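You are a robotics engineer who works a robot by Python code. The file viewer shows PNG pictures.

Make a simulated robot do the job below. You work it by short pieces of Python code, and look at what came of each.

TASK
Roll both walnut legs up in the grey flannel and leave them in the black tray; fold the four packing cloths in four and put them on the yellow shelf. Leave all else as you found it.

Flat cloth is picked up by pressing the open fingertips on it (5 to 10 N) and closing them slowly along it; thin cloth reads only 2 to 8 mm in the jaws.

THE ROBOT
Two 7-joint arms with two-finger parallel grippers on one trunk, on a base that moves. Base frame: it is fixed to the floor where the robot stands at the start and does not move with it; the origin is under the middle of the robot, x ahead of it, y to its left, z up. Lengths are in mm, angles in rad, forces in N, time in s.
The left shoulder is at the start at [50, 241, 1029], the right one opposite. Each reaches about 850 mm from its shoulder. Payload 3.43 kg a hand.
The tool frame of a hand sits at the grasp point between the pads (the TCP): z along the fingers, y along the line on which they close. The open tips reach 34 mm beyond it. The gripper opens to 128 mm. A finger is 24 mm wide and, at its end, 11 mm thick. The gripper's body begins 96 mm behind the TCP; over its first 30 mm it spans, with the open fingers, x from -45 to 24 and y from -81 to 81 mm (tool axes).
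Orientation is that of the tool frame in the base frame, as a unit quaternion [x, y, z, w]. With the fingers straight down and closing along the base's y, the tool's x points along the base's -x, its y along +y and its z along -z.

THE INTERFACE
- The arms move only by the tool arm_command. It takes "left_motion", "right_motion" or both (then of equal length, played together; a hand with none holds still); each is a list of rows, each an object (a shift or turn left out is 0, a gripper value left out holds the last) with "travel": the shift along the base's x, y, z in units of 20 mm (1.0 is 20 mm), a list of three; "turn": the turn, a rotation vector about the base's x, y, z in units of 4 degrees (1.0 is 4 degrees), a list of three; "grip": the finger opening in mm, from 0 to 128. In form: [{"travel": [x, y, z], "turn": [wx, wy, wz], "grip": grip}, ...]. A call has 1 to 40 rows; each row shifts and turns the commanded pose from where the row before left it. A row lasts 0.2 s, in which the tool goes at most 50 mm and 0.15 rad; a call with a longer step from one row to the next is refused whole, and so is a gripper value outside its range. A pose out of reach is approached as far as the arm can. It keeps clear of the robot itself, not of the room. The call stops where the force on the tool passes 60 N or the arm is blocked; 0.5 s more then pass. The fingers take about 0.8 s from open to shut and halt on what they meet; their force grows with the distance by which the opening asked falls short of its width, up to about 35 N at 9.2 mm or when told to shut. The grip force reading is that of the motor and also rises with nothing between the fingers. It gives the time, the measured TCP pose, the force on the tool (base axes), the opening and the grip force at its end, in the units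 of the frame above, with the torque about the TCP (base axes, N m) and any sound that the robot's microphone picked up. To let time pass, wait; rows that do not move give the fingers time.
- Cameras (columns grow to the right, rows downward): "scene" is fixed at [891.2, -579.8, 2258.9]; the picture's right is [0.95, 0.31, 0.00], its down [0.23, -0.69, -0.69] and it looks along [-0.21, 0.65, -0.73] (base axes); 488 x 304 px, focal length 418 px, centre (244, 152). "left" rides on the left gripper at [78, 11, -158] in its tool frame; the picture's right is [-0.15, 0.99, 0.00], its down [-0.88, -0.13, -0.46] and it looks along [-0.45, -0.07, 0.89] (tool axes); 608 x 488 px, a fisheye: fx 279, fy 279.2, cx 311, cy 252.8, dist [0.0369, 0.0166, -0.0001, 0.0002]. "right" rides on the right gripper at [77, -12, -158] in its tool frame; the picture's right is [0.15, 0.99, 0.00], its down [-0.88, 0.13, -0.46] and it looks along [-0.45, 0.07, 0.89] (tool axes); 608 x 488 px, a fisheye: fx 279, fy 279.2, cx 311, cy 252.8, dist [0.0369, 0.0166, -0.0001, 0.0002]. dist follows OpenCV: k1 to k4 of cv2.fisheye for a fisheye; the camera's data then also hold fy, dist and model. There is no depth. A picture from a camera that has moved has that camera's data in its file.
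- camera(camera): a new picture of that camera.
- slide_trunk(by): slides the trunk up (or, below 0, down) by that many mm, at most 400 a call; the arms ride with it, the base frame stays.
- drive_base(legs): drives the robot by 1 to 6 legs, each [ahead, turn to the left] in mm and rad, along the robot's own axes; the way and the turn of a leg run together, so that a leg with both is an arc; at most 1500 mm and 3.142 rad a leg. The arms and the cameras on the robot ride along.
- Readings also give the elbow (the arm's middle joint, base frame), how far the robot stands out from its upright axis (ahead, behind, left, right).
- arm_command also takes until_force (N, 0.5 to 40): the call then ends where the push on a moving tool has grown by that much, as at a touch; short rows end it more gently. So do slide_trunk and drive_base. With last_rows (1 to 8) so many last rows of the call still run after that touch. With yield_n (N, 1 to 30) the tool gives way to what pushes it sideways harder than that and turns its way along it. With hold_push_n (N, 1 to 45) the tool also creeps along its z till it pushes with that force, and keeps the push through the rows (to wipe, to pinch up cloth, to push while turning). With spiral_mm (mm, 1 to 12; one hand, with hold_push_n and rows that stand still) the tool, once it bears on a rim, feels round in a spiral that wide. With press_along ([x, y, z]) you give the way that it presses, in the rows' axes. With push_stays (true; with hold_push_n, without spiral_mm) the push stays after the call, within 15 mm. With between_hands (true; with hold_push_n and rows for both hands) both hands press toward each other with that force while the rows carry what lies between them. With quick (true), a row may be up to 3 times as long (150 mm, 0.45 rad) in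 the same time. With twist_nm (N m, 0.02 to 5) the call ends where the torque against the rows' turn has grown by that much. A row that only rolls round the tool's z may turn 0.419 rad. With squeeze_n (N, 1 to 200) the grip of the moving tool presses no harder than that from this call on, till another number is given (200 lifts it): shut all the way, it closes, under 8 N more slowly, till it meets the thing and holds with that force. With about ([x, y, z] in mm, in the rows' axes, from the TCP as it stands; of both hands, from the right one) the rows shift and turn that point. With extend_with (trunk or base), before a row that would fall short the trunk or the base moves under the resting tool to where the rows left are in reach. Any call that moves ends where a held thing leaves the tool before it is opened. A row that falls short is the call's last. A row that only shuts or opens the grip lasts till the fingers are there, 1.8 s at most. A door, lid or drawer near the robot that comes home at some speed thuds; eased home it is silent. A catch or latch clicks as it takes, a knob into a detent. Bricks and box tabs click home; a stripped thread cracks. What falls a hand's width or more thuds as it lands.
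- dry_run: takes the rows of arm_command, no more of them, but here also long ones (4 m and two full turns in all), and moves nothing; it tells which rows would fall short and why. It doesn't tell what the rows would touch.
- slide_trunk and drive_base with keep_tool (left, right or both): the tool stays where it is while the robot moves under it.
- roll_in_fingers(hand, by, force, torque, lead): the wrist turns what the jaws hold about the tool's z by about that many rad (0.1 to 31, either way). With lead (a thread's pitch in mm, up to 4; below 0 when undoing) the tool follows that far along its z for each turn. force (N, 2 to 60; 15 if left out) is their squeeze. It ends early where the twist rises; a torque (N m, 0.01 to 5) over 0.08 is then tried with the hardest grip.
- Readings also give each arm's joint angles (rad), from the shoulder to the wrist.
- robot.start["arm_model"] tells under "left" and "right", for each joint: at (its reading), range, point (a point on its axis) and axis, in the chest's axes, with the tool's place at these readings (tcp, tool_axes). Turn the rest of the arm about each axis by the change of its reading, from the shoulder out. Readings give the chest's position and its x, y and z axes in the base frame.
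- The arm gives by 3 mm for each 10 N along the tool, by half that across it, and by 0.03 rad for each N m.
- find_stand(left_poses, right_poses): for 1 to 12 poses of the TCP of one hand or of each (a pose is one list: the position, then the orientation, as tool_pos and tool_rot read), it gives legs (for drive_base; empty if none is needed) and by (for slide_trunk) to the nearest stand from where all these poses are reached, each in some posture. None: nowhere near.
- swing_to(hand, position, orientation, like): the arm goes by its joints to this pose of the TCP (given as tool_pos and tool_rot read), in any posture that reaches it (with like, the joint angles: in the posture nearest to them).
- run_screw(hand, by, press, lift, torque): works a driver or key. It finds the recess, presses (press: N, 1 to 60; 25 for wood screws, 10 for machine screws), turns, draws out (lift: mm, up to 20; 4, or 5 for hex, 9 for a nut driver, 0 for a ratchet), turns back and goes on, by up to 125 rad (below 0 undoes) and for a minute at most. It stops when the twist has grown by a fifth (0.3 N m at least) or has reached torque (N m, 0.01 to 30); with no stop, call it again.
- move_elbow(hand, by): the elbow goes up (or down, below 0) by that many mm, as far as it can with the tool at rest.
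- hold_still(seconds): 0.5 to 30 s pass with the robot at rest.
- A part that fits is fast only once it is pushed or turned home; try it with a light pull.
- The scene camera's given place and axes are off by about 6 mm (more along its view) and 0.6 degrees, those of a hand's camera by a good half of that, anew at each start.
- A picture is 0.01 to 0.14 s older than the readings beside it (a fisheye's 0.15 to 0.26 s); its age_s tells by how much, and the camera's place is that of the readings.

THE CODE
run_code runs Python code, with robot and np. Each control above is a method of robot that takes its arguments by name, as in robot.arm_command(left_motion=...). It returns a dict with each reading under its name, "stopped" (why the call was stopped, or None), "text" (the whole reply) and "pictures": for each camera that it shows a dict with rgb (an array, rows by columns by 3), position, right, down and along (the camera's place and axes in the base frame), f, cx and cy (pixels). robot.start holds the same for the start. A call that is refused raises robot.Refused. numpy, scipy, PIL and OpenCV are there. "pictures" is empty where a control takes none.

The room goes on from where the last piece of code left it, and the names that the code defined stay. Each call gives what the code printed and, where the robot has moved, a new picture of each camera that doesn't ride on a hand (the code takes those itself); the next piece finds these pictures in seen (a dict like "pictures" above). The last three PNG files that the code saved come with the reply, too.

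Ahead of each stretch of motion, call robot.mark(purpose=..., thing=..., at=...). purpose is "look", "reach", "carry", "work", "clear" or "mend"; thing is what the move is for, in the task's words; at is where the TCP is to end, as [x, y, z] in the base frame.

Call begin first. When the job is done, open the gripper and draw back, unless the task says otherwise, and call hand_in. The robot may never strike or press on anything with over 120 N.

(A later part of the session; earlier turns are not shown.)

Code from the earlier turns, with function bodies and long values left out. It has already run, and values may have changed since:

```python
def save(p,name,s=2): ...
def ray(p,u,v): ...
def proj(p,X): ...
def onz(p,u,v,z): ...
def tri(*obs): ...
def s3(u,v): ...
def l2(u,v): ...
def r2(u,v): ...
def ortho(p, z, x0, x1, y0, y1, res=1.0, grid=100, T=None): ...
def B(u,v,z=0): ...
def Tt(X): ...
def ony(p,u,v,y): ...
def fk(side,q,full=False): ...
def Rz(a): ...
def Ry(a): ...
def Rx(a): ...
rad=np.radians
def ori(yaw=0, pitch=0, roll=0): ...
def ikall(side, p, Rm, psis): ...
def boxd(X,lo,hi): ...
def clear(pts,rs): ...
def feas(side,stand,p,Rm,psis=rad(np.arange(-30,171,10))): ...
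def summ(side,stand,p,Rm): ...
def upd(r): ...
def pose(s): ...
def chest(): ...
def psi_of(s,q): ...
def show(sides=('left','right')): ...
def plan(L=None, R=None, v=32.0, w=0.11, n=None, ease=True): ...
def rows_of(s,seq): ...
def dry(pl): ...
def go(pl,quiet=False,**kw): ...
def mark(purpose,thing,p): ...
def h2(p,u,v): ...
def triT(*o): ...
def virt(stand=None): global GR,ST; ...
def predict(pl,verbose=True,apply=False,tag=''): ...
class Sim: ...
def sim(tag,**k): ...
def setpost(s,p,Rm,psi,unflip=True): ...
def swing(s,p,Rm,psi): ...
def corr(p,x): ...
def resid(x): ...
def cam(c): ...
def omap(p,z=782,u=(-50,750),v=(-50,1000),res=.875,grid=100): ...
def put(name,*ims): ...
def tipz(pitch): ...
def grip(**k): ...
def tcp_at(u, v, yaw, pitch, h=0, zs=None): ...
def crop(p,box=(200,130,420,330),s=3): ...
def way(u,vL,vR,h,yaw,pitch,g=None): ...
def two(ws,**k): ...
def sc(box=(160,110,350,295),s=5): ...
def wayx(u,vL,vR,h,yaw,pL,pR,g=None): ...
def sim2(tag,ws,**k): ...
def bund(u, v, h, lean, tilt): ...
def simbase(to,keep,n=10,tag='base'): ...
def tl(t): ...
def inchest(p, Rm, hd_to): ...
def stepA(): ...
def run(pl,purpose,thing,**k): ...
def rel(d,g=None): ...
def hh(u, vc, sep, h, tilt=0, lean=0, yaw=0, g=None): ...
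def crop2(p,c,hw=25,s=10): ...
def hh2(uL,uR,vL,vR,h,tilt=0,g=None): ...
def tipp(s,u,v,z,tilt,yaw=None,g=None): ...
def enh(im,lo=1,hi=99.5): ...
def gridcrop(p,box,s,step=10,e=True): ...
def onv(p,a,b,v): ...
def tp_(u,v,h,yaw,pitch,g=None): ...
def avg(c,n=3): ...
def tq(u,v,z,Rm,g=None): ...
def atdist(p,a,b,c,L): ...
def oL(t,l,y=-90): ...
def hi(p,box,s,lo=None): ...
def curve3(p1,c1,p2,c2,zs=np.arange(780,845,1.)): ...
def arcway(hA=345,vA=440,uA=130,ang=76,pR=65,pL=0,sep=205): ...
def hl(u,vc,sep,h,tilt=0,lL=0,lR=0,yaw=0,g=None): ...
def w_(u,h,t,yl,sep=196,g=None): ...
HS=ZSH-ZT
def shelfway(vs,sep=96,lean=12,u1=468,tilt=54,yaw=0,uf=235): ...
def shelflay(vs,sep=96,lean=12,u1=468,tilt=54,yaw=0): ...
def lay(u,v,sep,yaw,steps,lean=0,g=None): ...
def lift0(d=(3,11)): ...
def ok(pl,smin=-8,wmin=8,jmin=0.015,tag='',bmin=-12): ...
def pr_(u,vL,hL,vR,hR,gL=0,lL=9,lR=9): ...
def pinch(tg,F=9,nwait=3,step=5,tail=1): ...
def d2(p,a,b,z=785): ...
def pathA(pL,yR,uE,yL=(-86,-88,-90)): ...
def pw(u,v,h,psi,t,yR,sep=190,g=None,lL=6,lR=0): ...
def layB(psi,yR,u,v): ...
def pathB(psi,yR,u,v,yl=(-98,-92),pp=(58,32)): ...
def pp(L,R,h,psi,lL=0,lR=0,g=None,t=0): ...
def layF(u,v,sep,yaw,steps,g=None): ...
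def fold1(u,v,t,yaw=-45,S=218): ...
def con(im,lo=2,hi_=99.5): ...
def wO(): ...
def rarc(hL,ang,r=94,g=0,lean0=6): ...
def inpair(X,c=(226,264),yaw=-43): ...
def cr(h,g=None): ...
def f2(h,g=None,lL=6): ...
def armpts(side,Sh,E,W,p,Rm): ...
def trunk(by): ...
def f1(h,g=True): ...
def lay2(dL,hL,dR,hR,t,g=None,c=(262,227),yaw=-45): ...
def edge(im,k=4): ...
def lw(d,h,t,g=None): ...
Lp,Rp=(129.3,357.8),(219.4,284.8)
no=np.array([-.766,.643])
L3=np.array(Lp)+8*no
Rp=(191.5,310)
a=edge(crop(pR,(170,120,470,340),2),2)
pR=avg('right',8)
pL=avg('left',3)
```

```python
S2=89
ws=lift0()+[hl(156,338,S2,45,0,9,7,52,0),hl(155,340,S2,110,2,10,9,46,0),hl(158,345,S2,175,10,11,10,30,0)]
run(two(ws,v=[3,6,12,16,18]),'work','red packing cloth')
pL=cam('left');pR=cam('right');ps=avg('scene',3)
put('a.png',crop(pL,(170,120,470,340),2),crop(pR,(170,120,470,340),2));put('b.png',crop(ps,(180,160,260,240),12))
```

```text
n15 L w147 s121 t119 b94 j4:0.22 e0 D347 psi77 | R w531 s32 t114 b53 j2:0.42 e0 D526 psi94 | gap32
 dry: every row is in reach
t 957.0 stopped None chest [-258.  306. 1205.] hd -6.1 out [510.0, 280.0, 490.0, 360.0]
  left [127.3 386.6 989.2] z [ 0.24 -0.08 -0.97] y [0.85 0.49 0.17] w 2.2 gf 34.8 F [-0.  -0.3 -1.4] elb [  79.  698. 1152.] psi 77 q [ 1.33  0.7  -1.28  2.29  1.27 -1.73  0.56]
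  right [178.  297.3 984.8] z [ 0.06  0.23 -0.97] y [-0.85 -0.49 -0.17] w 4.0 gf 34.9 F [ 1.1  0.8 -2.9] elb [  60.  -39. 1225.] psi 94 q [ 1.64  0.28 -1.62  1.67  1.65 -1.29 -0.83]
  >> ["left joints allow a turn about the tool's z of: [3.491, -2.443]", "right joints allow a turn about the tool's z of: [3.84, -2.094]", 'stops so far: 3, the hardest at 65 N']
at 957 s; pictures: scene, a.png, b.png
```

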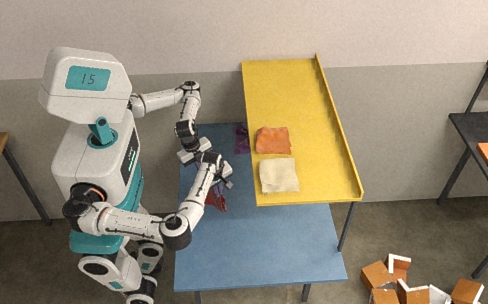

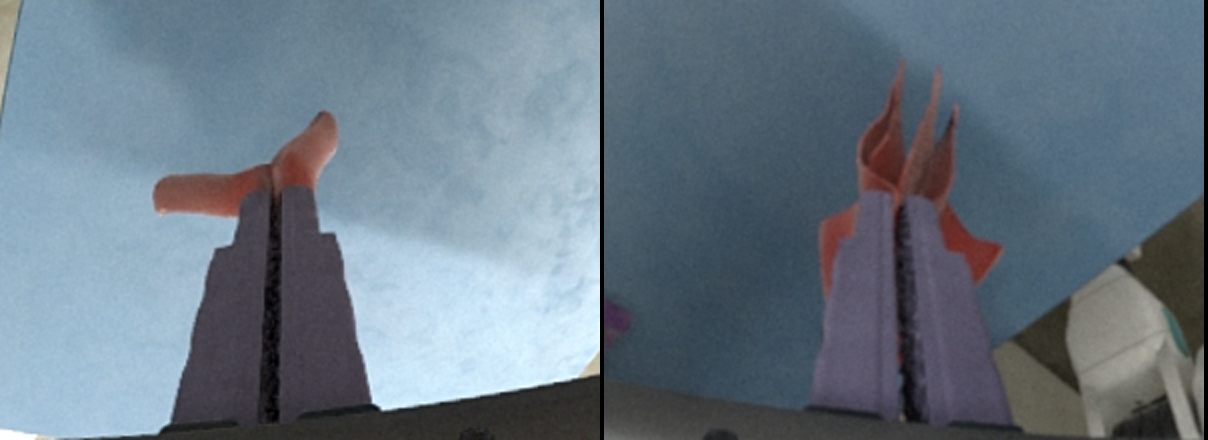

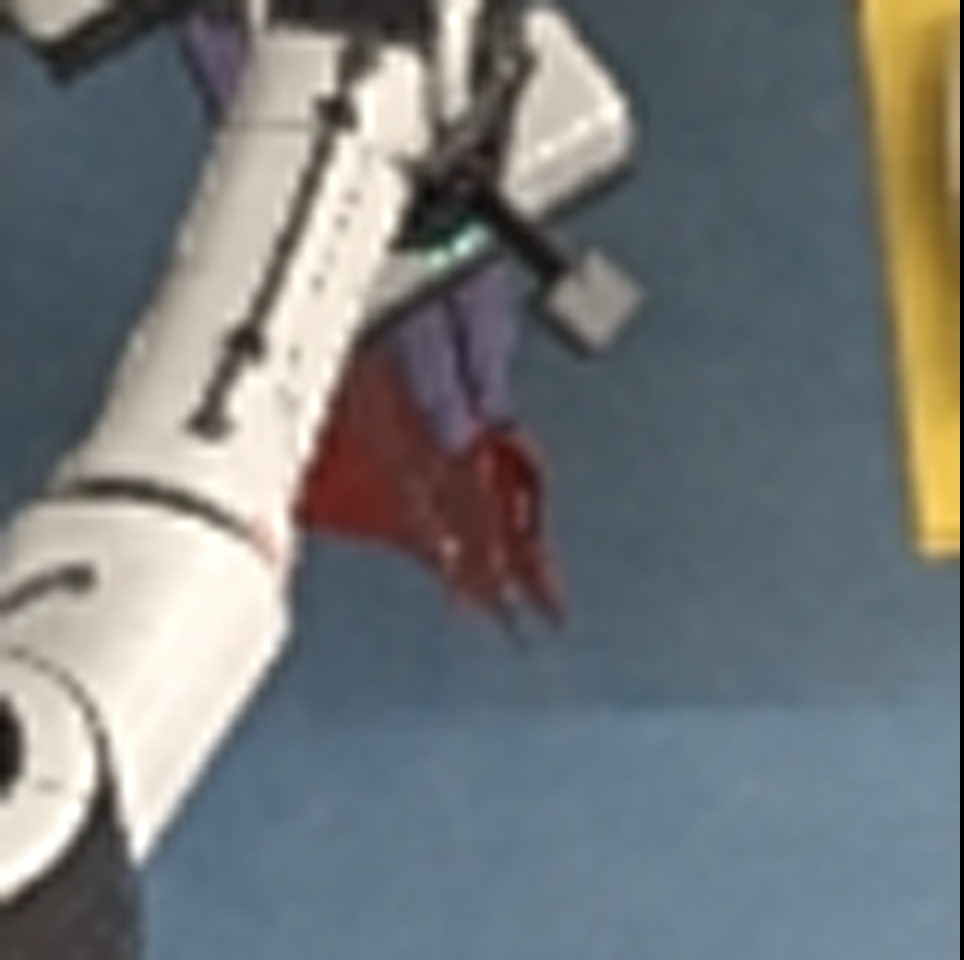

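```python
def shelfpath(vs,sep,lean,yaw,u1=500,t0=64):
    c,s=np.cos(rad(yaw)),np.sin(rad(yaw));v1=vs+s*75
    P_=lambda d,h,t:hl(u1-d*c,v1-d*s,sep,HS+h,t,lean,lean,yaw)
    way=[P_(290,-20,30),P_(265,128,44),P_(130,138,56),P_(0,128,t0)]
    ly=[P_(8,114,t0),P_(42,104,t0-2),P_(74,88,60),P_(108,54,58),P_(140,27,56),P_(150,20,56)]
    return way,ly,P_
for hd,yaw,zc in((12,6,1232),(16,8,1232),(16,12,1232),(20,12,1232),(16,10,1204)):
  with Sim():
    print('heading',hd,'yaw',yaw,zc)
    virt((-258,306,hd,zc));predict(plan([(*pose('left'),0)],[(*pose('right'),0)]),tag='turned');print(pose('left')[0].round(),pose('right')[0].round())
    way,ly,P_=shelfpath(530,S2,11,yaw)
    predict(two(way,v=22),apply=True,tag='way');predict(two(ly,v=14),apply=True,tag='lay')
    predict(two([P_(176,36,56),P_(235,64,52)],v=14),apply=True,tag='off')
```

```text
heading 12 yaw 6 1232
 turned   n2 L w61 s171 t301 b101 j4:0.22 e0 D288 psi77 | R w427 s42 t298 b88 j2:0.69 e0 D438 psi94 | gap51
[  83.  502. 1016.] [ 159.  433. 1013.]
 way      n29 L w35 s107 t306 b100 j4:0.23 e0 D544 psi67 | R w415 s45 t304 b43 j2:0.38 e0 D575 psi105 | gap46
 lay      n15 L w47 s75 t373 b102 j4:0.65 e0 D539 psi73 | R w416 s67 t402 b45 j2:0.39 e0 D571 psi109 | gap54
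 off      n9 L w32 s95 t374 b140 j4:0.45 e0 D392 psi73 | R w430 s83 t405 b68 j6:0.57 e0 D450 psi111 | gap54
heading 16 yaw 8 1232
 turned   n2 L w49 s188 t301 b101 j4:0.22 e0 D288 psi77 | R w396 s46 t298 b88 j2:0.69 e0 D438 psi94 | gap51
[  69.  525. 1016.] [ 149.  462. 1013.]
 way      n29 L w46 s107 t306 b86 j4:0.24 e0 D558 psi69 | R w399 s48 t304 b62 j6:0.46 e0 D559 psi103 | gap45
 lay      n15 L w58 s76 t378 b88 j2:0.68 e0 D553 psi74 | R w417 s65 t402 b63 j2:0.53 e0 D555 psi107 | gap54
 off      n9 L w43 s96 t380 b129 j4:0.50 e0 D406 psi74 | R w436 s80 t405 b84 j6:0.55 e0 D430 psi108 | gap54
heading 16 yaw 12 1232
 turned   n2 L w49 s188 t301 b101 j4:0.22 e0 D288 psi77 | R w396 s46 t298 b88 j2:0.69 e0 D438 psi94 | gap51
[  69.  525. 1016.] [ 149.  462. 1013.]
 way      n29 L w50 s107 t306 b86 j4:0.24 e0 D553 psi72 | R w400 s47 t304 b65 j6:0.49 e0 D561 psi100 | gap46
 lay      n15 L w66 s76 t384 b88 j2:0.68 e0 D548 psi76 | R w418 s60 t402 b67 j2:0.55 e0 D556 psi104 | gap54
 off      n9 L w55 s96 t386 b125 j4:0.49 e0 D403 psi77 | R w446 s74 t405 b95 j6:0.60 e0 D424 psi105 | gap54
heading 20 yaw 12 1232
 turned   n2 L w38 s207 t301 b101 j4:0.22 e0 D288 psi77 | R w366 s52 t298 b88 j2:0.69 e0 D438 psi94 | gap51
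[  53.  548. 1016.] [ 137.  490. 1013.]
 way      n30 L w41 s107 t306 b70 j4:0.24 e0 D569 psi72 | R w372 s53 t303 b80 j6:0.45 e0 D544 psi99 | gap45
 lay      n15 L w74 s76 t388 b72 j2:0.56 e0 D565 psi76 | R w418 s60 t402 b82 j2:0.67 e0 D540 psi103 | gap54
 off      n9 L w61 s96 t389 b114 j6:0.54 e0 D420 psi77 | R w446 s74 t405 b104 j6:0.55 e0 D408 psi104 | gap54
heading 16 yaw 10 1204
 turned   n2 L w49 s190 t273 b101 j4:0.22 e0 D288 psi77 | R w396 s46 t270 b88 j2:0.69 e0 D438 psi94 | gap51
[ 69. 525. 988.] [149. 462. 985.]
 way      n30 L w49 s107 t279 b81 j4:0.24 e0 D564 psi69 | R w399 s47 t276 b58 j6:0.45 e0 D569 psi101 | gap45
 lay      n15 L w66 s76 t366 b83 j2:0.65 e0 D560 psi75 | R w418 s63 t389 b60 j2:0.51 e0 D564 psi106 | gap54
 off      n9 L w54 s96 t368 b125 j6:0.50 e0 D412 psi75 | R w441 s77 t389 b88 j6:0.57 e0 D435 psi107 | gap54
at 957 s; pictures: none, as the robot has not moved
```

```python
for hd,yaw,zc,u1,vs_ in((26,22,1232,490,705),(28,26,1232,490,705),(30,30,1232,485,705),(28,22,1232,490,690)):
  with Sim():
    print('heading',hd,'yaw',yaw,zc)
    virt((-258,306,hd,zc))
    way,ly,P_=shelfpath(vs_,100,9,yaw,u1,68)
    predict(two(way,v=22),apply=True,tag='way');predict(two(ly,v=14),apply=True,tag='lay');print([(x[0]+34*x[1][:,2]).round() for x in ly[-1]])
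    predict(two([P_(176,36,56),P_(235,64,52)],v=14),apply=True,tag='off')
```

```text
heading 26 yaw 22 1232
 way      n31 L w26 s97 t305 b70 j4:0.25 e0 D596 psi68 | R w248 s57 t302 b3 j4:0.04 e9 D620 psi100 | gap47
 lay      n15 L w43 s80 t402 b73 j2:0.56 e0 D592 psi75 | R w251 s52 t402 b18 j2:0.17 e0 D610 psi108 | gap54
[array([ 332.,  723., 1182.]), array([ 370.,  631., 1182.])]
 off      n9 L w28 s101 t405 b123 j6:0.61 e0 D458 psi75 | R w297 s61 t405 b71 j2:0.58 e0 D497 psi109 | gap54
heading 28 yaw 26 1232
 way      n31 L w26 s97 t305 b57 j4:0.25 e0 D601 psi71 | R w249 s53 t301 b16 j4:0.10 e2 D614 psi-98 | gap47
 lay      n15 L w56 s79 t402 b62 j2:0.48 e0 D597 psi77 | R w251 s45 t402 b10 j4:0.03 e91 D609 psi-76 | gap54
[array([ 333.,  717., 1182.]), array([ 377.,  627., 1182.])]
 off      n15 L w42 s92 t402 b112 j6:0.58 e0 D468 psi77 | R w257 s56 t404 b5 j4:0.03 e116 D603 psi-76 | gap54
heading 30 yaw 30 1232
 way      n31 L w25 s97 t305 b48 j4:0.26 e0 D603 psi74 | R w249 s50 t301 b41 j2:0.33 e0 D606 psi92 | gap47
 lay      n15 L w68 s80 t402 b53 j2:0.41 e0 D599 psi80 | R w251 s40 t402 b46 j2:0.37 e0 D602 psi100 | gap54
[array([ 330.,  711., 1182.]), array([ 380.,  624., 1182.])]
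 off      n9 L w58 s96 t405 b104 j6:0.53 e0 D470 psi80 | R w315 s45 t403 b99 j6:0.76 e0 D474 psi100 | gap54
heading 28 yaw 22 1232
 way      n31 L w25 s97 t305 b58 j4:0.25 e0 D600 psi69 | R w263 s61 t302 b39 j2:0.33 e0 D601 psi100 | gap46
 lay      n15 L w52 s80 t402 b62 j2:0.48 e0 D595 psi76 | R w264 s52 t402 b43 j2:0.36 e0 D597 psi105 | gap54
[array([ 332.,  708., 1182.]), array([ 370.,  616., 1182.])]
 off      n9 L w37 s101 t405 b115 j6:0.61 e0 D462 psi76 | R w312 s61 t404 b84 j6:0.66 e0 D477 psi106 | gap54
at 957 s; pictures: none, as the robot has not moved
```

```python
way,ly,P_=shelfpath(538,S2,11,5,502,64)
mark('carry','red packing cloth',way[-1][0][0])
r=upd(robot.drive_base(legs=[[0,rad(22)]]));show()
if r['stopped']:raise SystemExit('stopped')
run(two(way,v=22),'carry','red packing cloth')
ps=avg('scene',4);pL=cam('left');pR=cam('right')
put('a.png',crop(pL,(120,100,520,400),1.5),crop(pR,(120,100,520,400),1.5));put('b.png',crop(ps,(230,55,370,165),7))
```

```text
t 958.8 stopped None chest [-258.  305. 1205.] hd 17.0 out [510.0, 280.0, 490.0, 360.0]
  left [ 65.6 530.6 988.6] z [ 0.25  0.02 -0.97] y [0.59 0.79 0.17] w 2.2 gf 34.5 F [ 2.5  0.9 -0.3] elb [-102.  799. 1151.] psi 77 q [ 1.33  0.7  -1.27  2.29  1.27 -1.73  0.55]
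  right [146.5 468.6 984.7] z [-0.04  0.24 -0.97] y [-0.6  -0.79 -0.17] w 4.0 gf 34.9 F [ 0.  -0.4 -3.1] elb [ 169.  113. 1225.] psi 94 q [ 1.64  0.28 -1.62  1.67  1.65 -1.29 -0.83]
  >> ['stops so far: 3, the hardest at 65 N']
          n31 L w41 s107 t279 b76 j4:0.24 e0 D577 psi65 | R w391 s49 t276 b53 j6:0.40 e0 D571 psi105 | gap44
 dry: every row is in reach
t 966.2 stopped None chest [-258.  306. 1206.] hd 17.0 out [820.0, 280.0, 350.0, 310.0]
  left [ 468.1  591.7 1305. ] z [ 0.9  -0.11 -0.43] y [0.43 0.04 0.9 ] w 2.2 gf 34.6 F [ 1.3  1.2 -2.9] elb [  -3.  677. 1266.] psi 63 q [ 1.73  0.18 -1.04  0.8   1.1  -0.96 -1.3 ]
  right [ 476.2  491.4 1304.5] z [ 0.86  0.27 -0.43] y [-0.44 -0.03 -0.9 ] w 4.0 gf 35.0 F [-2.7  0.3 -3. ] elb [ 131.  175. 1334.] psi 104 q [ 2.    0.06 -1.67  0.87  1.08 -1.04 -0.5 ]
  >> ["left joints allow a turn about the tool's z of: [1.745, -4.538]", "right joints allow a turn about the tool's z of: [4.014, -2.443]", 'stops so far: 3, the hardest at 65 N']
at 966 s; pictures: scene, a.png, b.png
```

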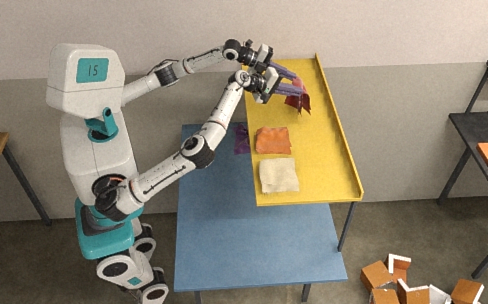

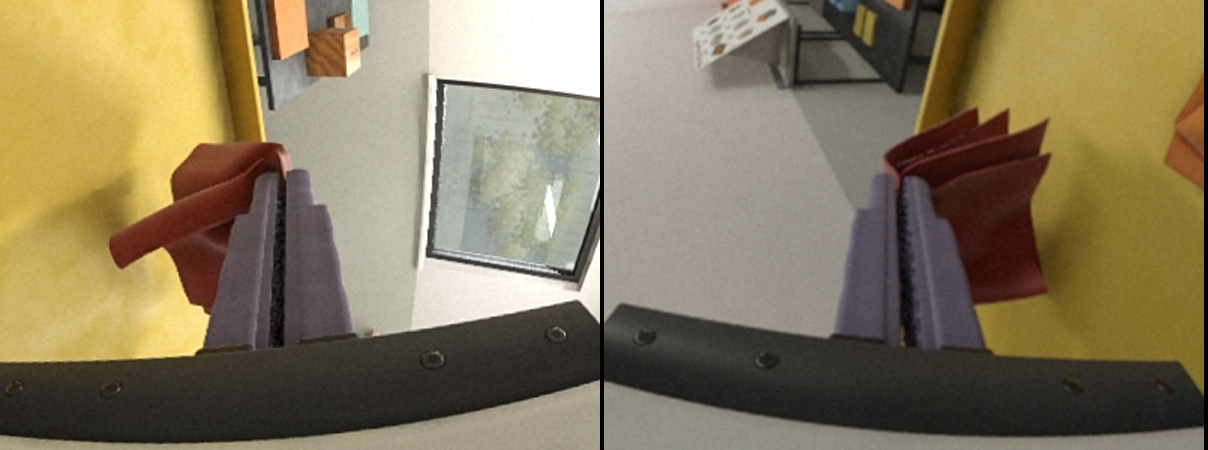

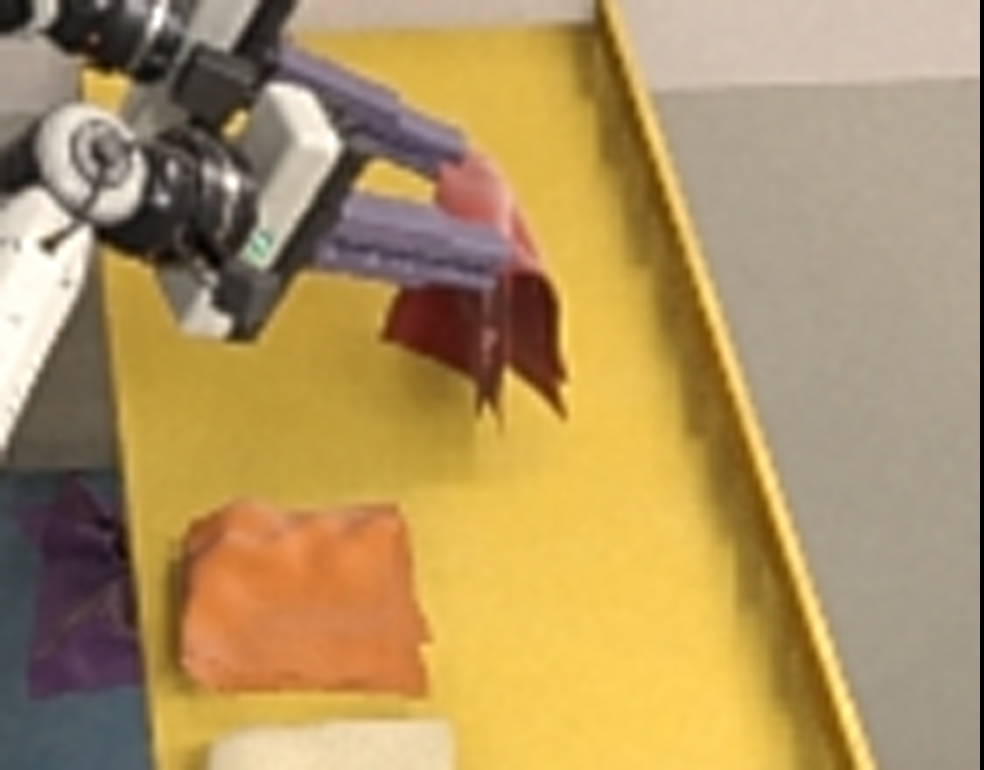

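```python
pL=avg('left',3);pR=avg('right',3)
for nm,o in dict(nearlobe=((pL,198,273),(pR,416,294)),nl2=((pL,198,273),(ps,285,103.3)),nearhem=((pR,418,202),(ps,298.5,114.5)),nearhem2=((pR,417,179),(ps,301,116)),farhem=((pR,389,173),(ps,310.7,114.7))).items():
    X,e=triT(*o);print(nm,X-[0,0,1162],e)
```

```text
nearlobe [457.8 553.2  31.4] [0.0, 0.0]
nl2 [462.7 550.3  27.8] [2.2, 2.2]
nearhem [507.4 482.2  27.2] [0.1, 0.1]
nearhem2 [512.2 460.8  37.1] [1.0, 1.0]
farhem [554.8 478.7  26.9] [0.6, 0.6]
at 967 s; pictures: none, as the robot has not moved
```

```python
run(two([P_(-2,124,74),P_(-4,116,83)],v=10),'carry','red packing cloth')
pL=avg('left',3);pR=avg('right',3);ps=avg('scene',5)
put('a.png',gridcrop(pL,(160,150,360,340),3,20,False),gridcrop(pR,(280,140,480,330),3,20,False));put('b.png',gridcrop(ps,(265,65,335,135),13,5,False))
```

```text
n5 L w122 s44 t346 b80 j2:0.62 e0 D570 psi65 | R w407 s44 t389 b56 j2:0.48 e0 D563 psi112 | gap53
 dry: every row is in reach
t 968.1 stopped None chest [-258.  306. 1205.] hd 17.0 out [820.0, 280.0, 410.0, 340.0]
  left [ 468.2  593.4 1282.1] z [ 0.99 -0.1  -0.12] y [0.12 0.01 0.99] w 2.2 gf 35.3 F [-0.5  2.8 -0.9] elb [ -23.  724. 1200.] psi 66 q [ 1.52  0.35 -1.1   1.17  0.71 -0.62 -0.97]
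  right [ 477.3  491.2 1282. ] z [ 0.95  0.28 -0.12] y [-0.12 -0.01 -0.99] w 4.0 gf 34.2 F [-0.5 -0.7 -1.9] elb [ 145.  146. 1317.] psi 112 q [ 1.96  0.16 -1.85  1.19  0.55 -0.98 -0.  ]
  >> ["left joints allow a turn about the tool's z of: [4.189, -3.665]", "right joints allow a turn about the tool's z of: [4.014, -3.491]", 'stops so far: 3, the hardest at 65 N']
at 968 s; pictures: scene, a.png, b.png
```

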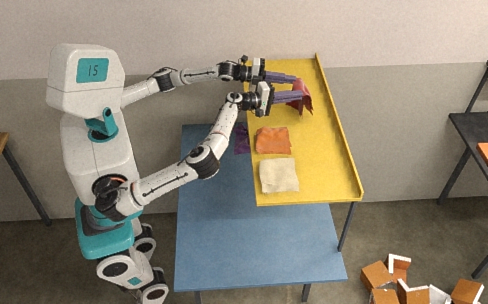

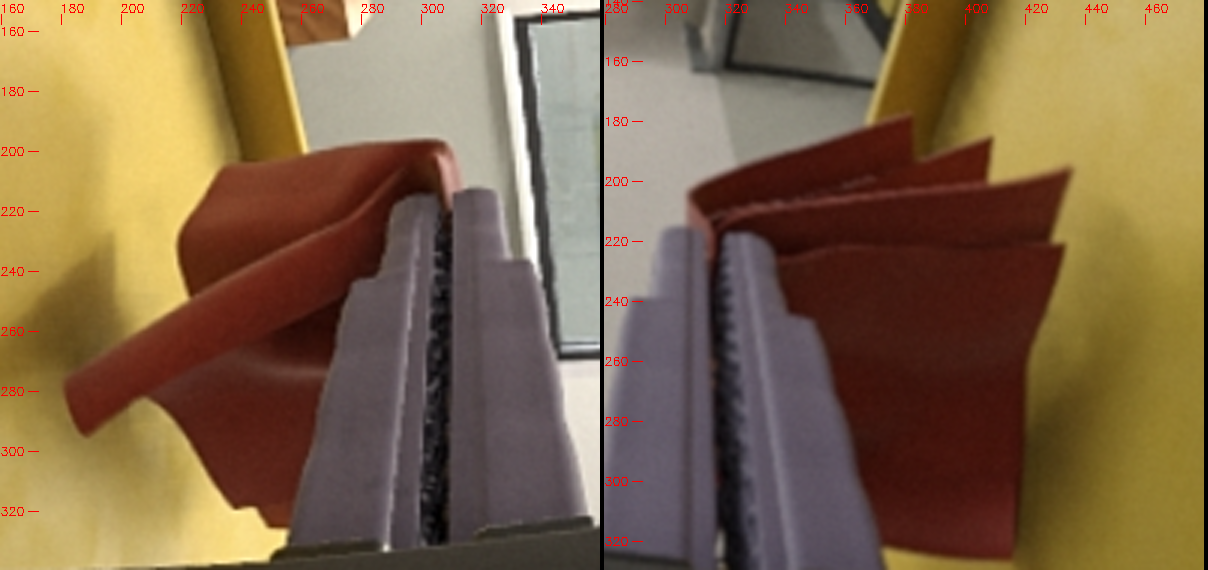

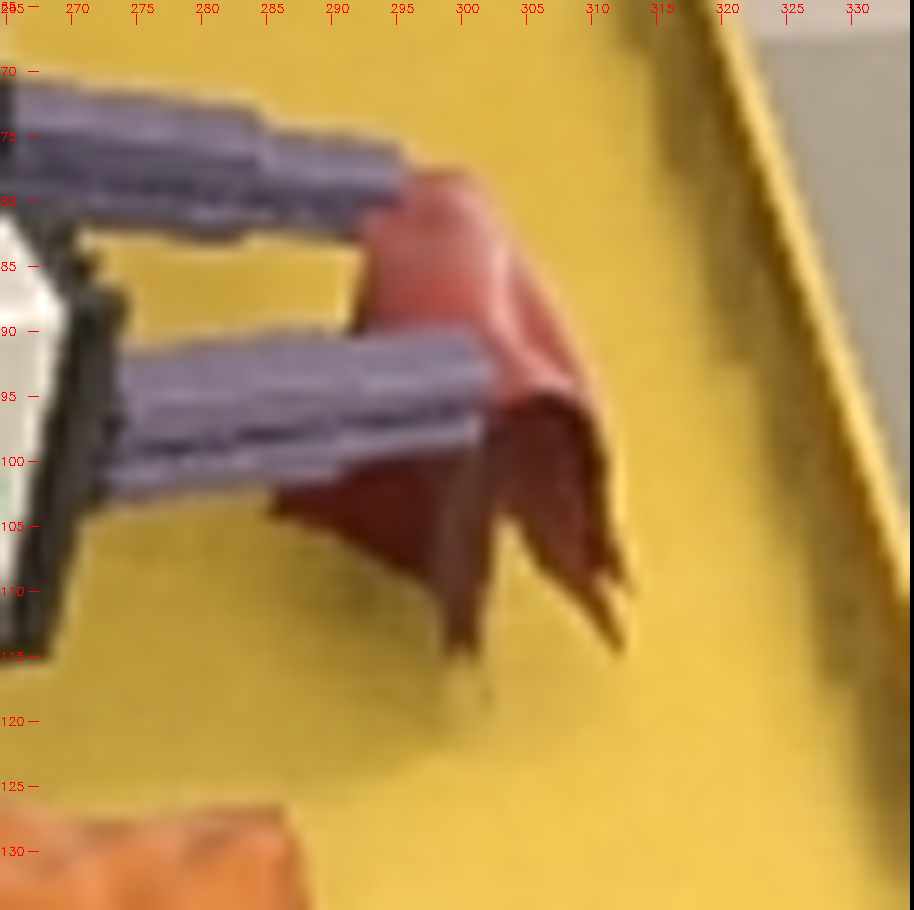

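```python
run(two([P_(2,102,79),P_(22,95,76),P_(64,86,70)],v=[10,16,16]),'carry','red packing cloth')
pL=avg('left',3);pR=avg('right',3);ps=avg('scene',5)
put('a.png',gridcrop(pL,(160,150,360,340),3,20,False),gridcrop(pR,(280,140,480,330),3,20,False));put('b.png',gridcrop(ps,(255,65,325,135),13,5,False))
```

```text
n7 L w88 s41 t351 b97 j2:0.76 e0 D531 psi69 | R w409 s41 t389 b68 j2:0.56 e0 D528 psi111 | gap54
 dry: every row is in reach
t 970.9 stopped None chest [-258.  306. 1204.] hd 17.0 out [750.0, 280.0, 440.0, 350.0]
  left [ 402.5  587.  1259.6] z [ 0.94 -0.11 -0.34] y [0.34 0.03 0.94] w 2.2 gf 34.7 F [-1.7  2.9 -1.8] elb [ -47.  756. 1208.] psi 68 q [ 1.55  0.48 -1.09  1.44  0.88 -0.94 -0.93]
  right [ 411.2  485.4 1259.3] z [ 0.91  0.27 -0.33] y [-0.34 -0.03 -0.94] w 4.0 gf 34.5 F [ 0.7 -0.7 -0.9] elb [ 139.  128. 1337.] psi 112 q [ 2.03  0.21 -1.79  1.4   0.82 -1.16 -0.06]
  >> ["left joints allow a turn about the tool's z of: [3.142, -4.712]", "right joints allow a turn about the tool's z of: [4.014, -3.316]", 'stops so far: 3, the hardest at 65 N']
at 971 s; pictures: scene, a.png, b.png
```

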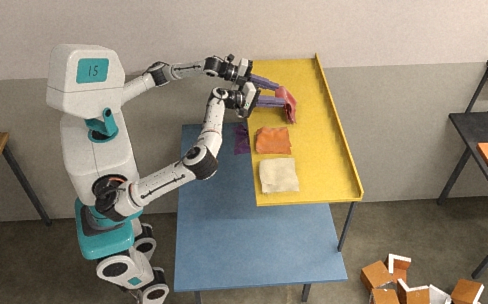

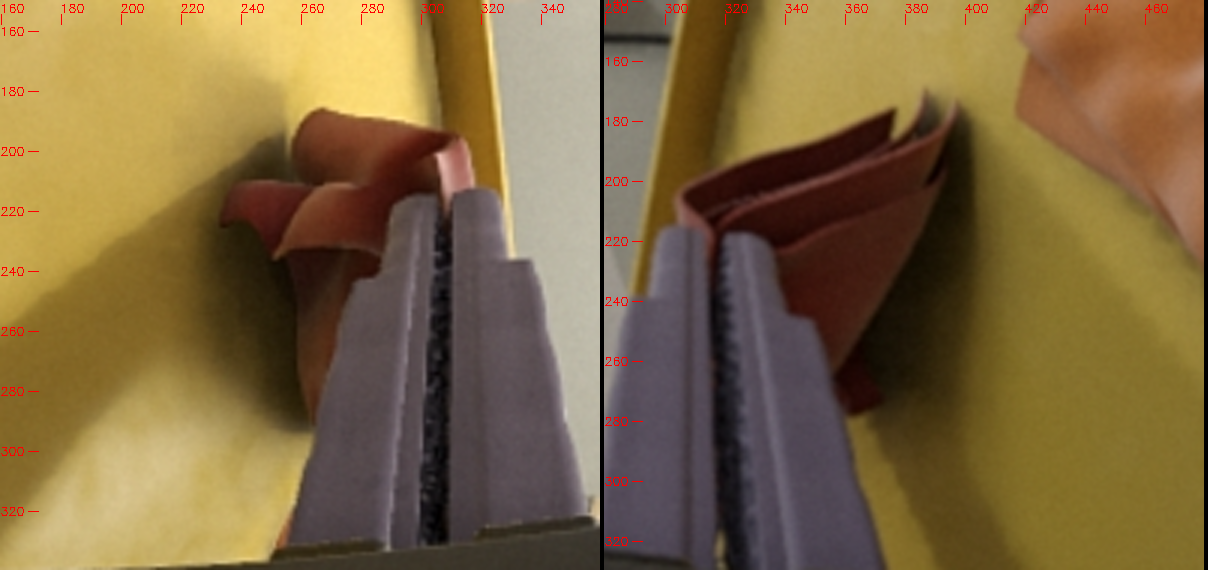

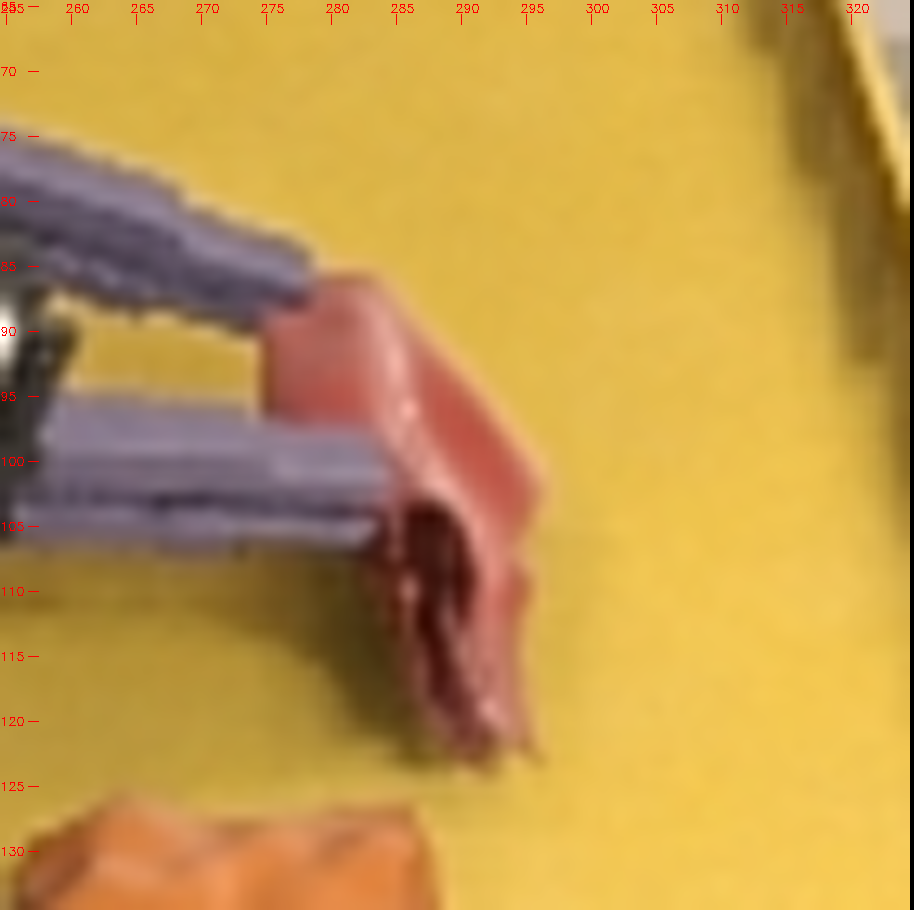

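```python
def P2(d,h,t,dv=8,g=None):
    return tuple((p+[0,dv,0],R,g) for p,R,_ in P_(d,h,t))
run(two([P2(104,58,62,6),P2(142,29,57,10),P2(153,20,56,10)],v=[16,14,8]),'carry','red packing cloth')
pL=avg('left',3);pR=avg('right',3);ps=avg('scene',5)
put('a.png',crop(pL,(220,130,420,330),3),crop(pR,(200,130,400,330),3));put('b.png',omap(ps,1168,(280,560),(280,700),.4,25))
```

```text
n10 L w53 s55 t357 b113 j4:0.79 e0 D482 psi70 | R w408 s50 t388 b72 j2:0.61 e0 D490 psi110 | gap54
 dry: every row is in reach
t 973.5 stopped None chest [-258.  306. 1204.] hd 17.0 out [670.0, 280.0, 490.0, 350.0]
  left [ 317.8  590.  1200.7] z [ 0.83 -0.12 -0.55] y [0.56 0.05 0.83] w 2.2 gf 34.5 F [ 0.8  1.6 -0.3] elb [ -86.  792. 1200.] psi 71 q [ 1.52  0.65 -1.1   1.72  1.04 -1.18 -0.83]
  right [ 326.6  488.5 1200.5] z [ 0.79  0.27 -0.55] y [-0.56 -0.05 -0.83] w 4.0 gf 35.1 F [ 0.4  0.7 -2.2] elb [ 139.  124. 1336.] psi 110 q [ 2.02  0.22 -1.72  1.6   1.03 -1.32  0.03]
  >> ["left joints allow a turn about the tool's z of: [2.269, -4.712]", "right joints allow a turn about the tool's z of: [3.84, -3.142]", 'stops so far: 3, the hardest at 65 N']
at 973 s; pictures: scene, a.png, b.png
```

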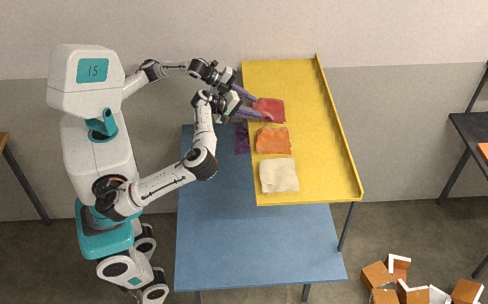

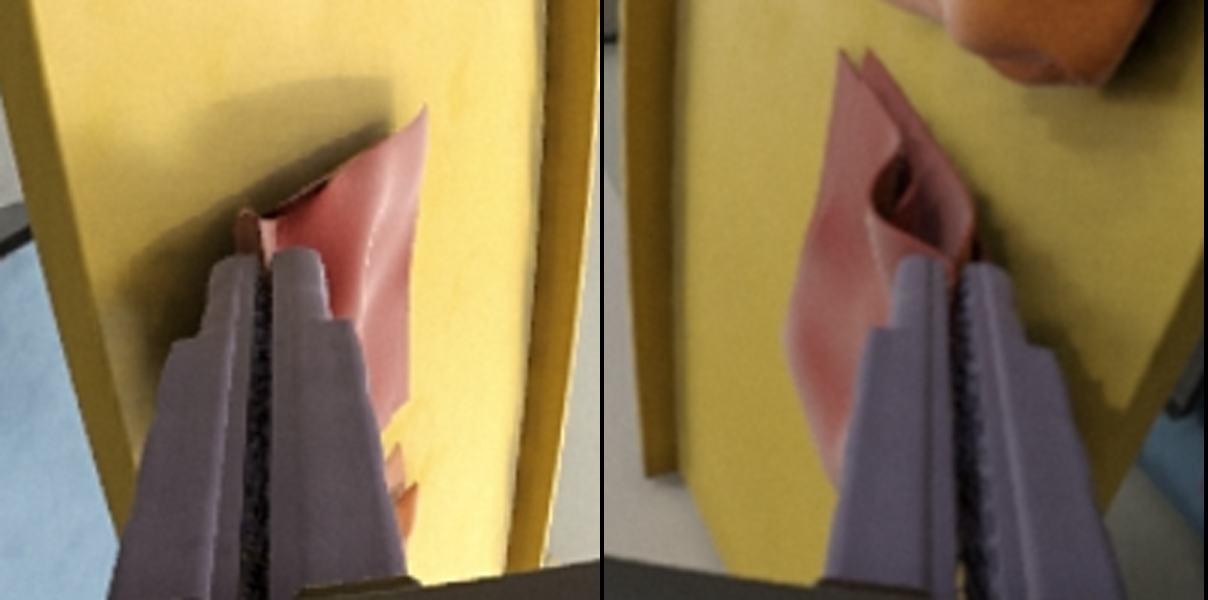

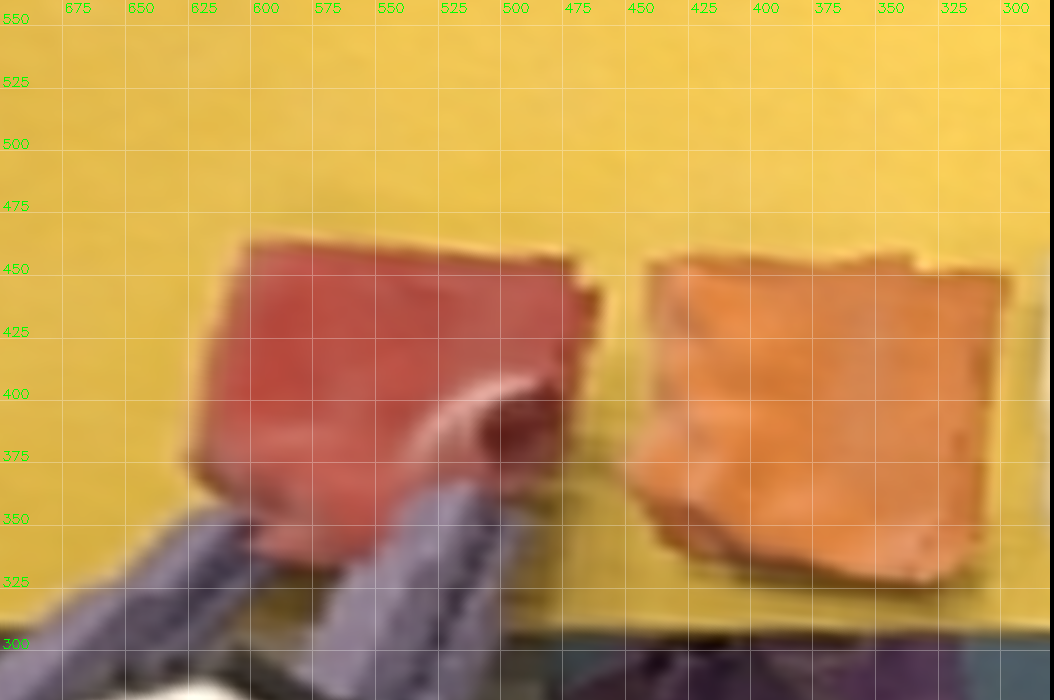

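```python
pL=avg('left',8);pR=avg('right',8);ps=avg('scene',10)
put('a.png',crop(pL,(275,150,385,240),10));put('b.png',crop(ps,(240,88,300,132),18));put('c.png',crop(pR,(245,135,345,235),9))
```

```text
at 973 s; pictures: a.png, b.png, c.png
```

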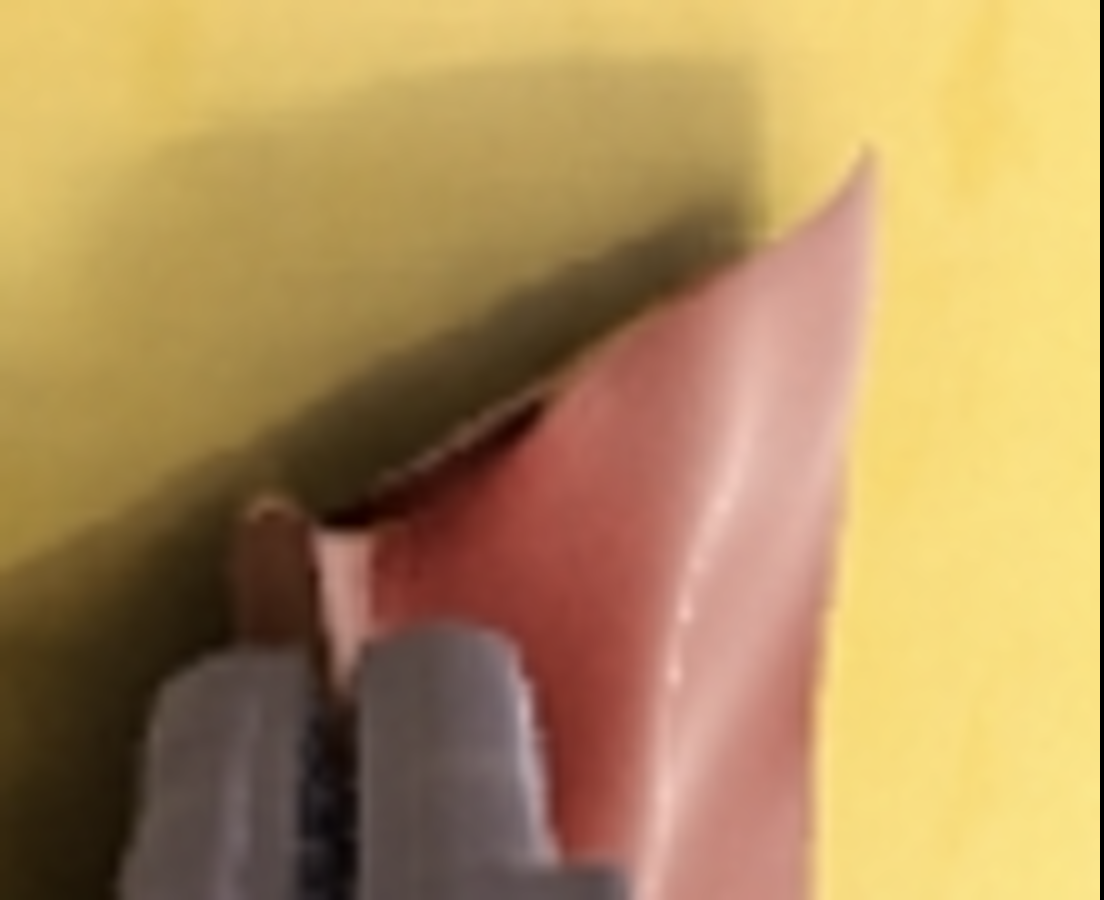

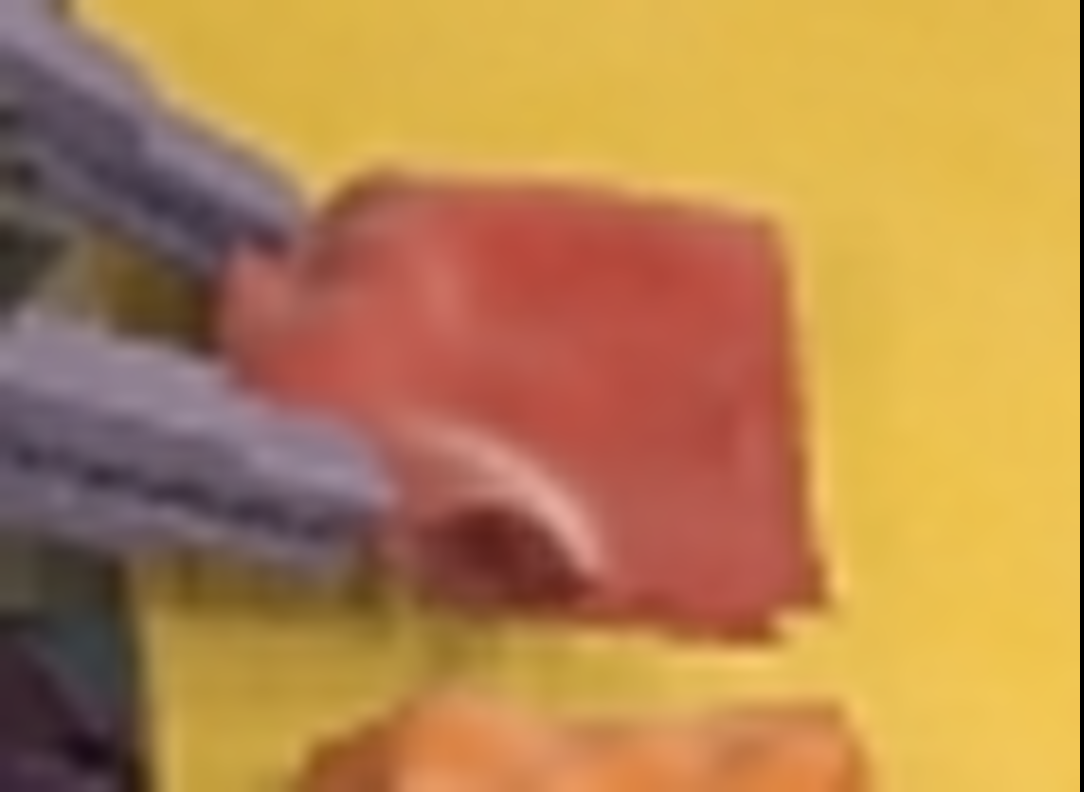

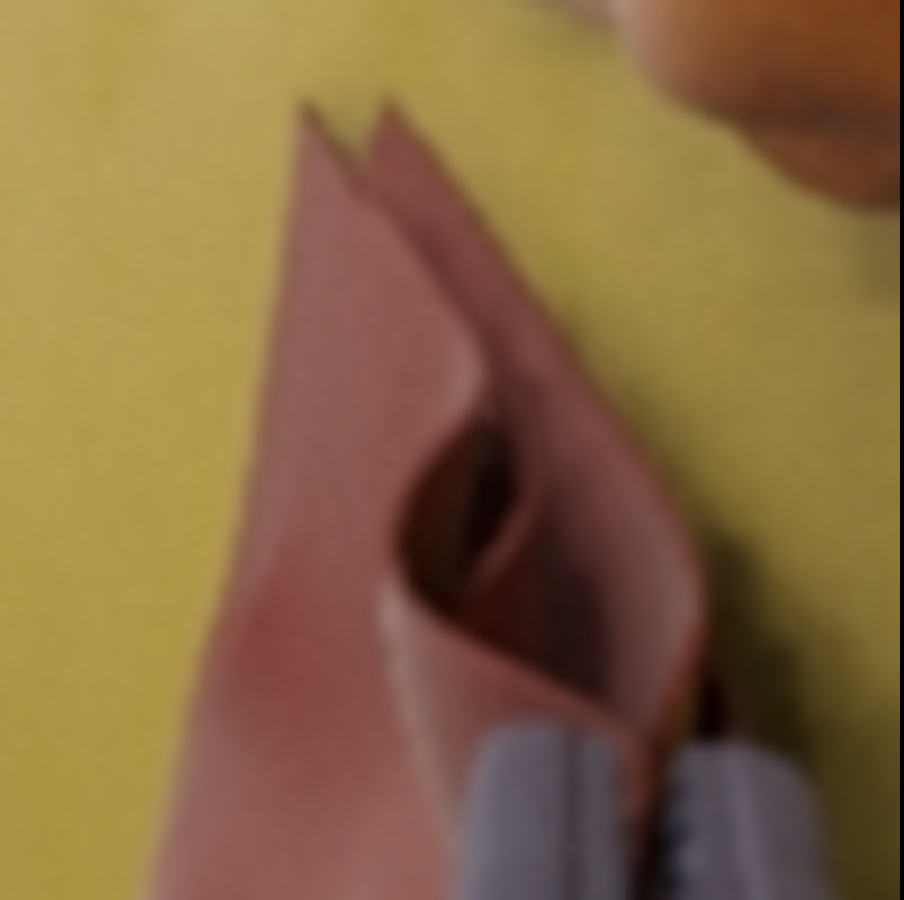

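```python
def P3(d,h,t,sep,g):
    c,s=np.cos(rad(5)),np.sin(rad(5));return hl(502-d*c,538+s*75-d*s+10,sep,HS+h,t,11,11,5,g)
ws=[P3(151,21,56,S2,17),P3(151,21,56,S2,17),P3(180,37,56,S2+4,17),P3(236,64,52,S2+20,17)]
pl=two(ws,v=[8,1,10,16])
for s in pl: pl[s]=[pl[s][0]]*2+pl[s]
run(pl,'clear','red packing cloth')
ps=avg('scene',8);pL=avg('left',3);pR=avg('right',3)
put('a.png',crop(pL,(250,130,400,300),4),crop(pR,(230,130,380,300),4));put('b.png',omap(ps,1168,(280,560),(280,700),.4,25));put('c.png',pL['rgb'],pR['rgb'])
```

```text
n12 L w31 s88 t359 b129 j4:0.60 e0 D430 psi70 | R w409 s79 t388 b73 j6:0.50 e0 D457 psi112 | gap54
 dry: every row is in reach
t 976.3 stopped None chest [-258.  306. 1204.] hd 17.0 out [600.0, 280.0, 520.0, 340.0]
  left [ 234.6  592.4 1246.2] z [ 0.79 -0.12 -0.6 ] y [0.61 0.05 0.79] w 17.3 gf 0.0 F [ 2.7 -0.1 -2.5] elb [-117.  814. 1227.] psi 69 q [ 1.62  0.77 -1.    1.91  1.24 -1.4  -0.77]
  right [ 246.4  470.4 1246.2] z [ 0.76  0.26 -0.6 ] y [-0.61 -0.05 -0.79] w 16.9 gf 0.0 F [ 0.9  0.1 -1.6] elb [ 120.  114. 1371.] psi 111 q [ 2.15  0.24 -1.59  1.74  1.23 -1.51  0.07]
  >> ["left joints allow a turn about the tool's z of: [2.269, -4.189]", "right joints allow a turn about the tool's z of: [3.316, -3.142]", 'stops so far: 3, the hardest at 65 N']
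at 976 s; pictures: scene, a.png, b.png, c.png
```

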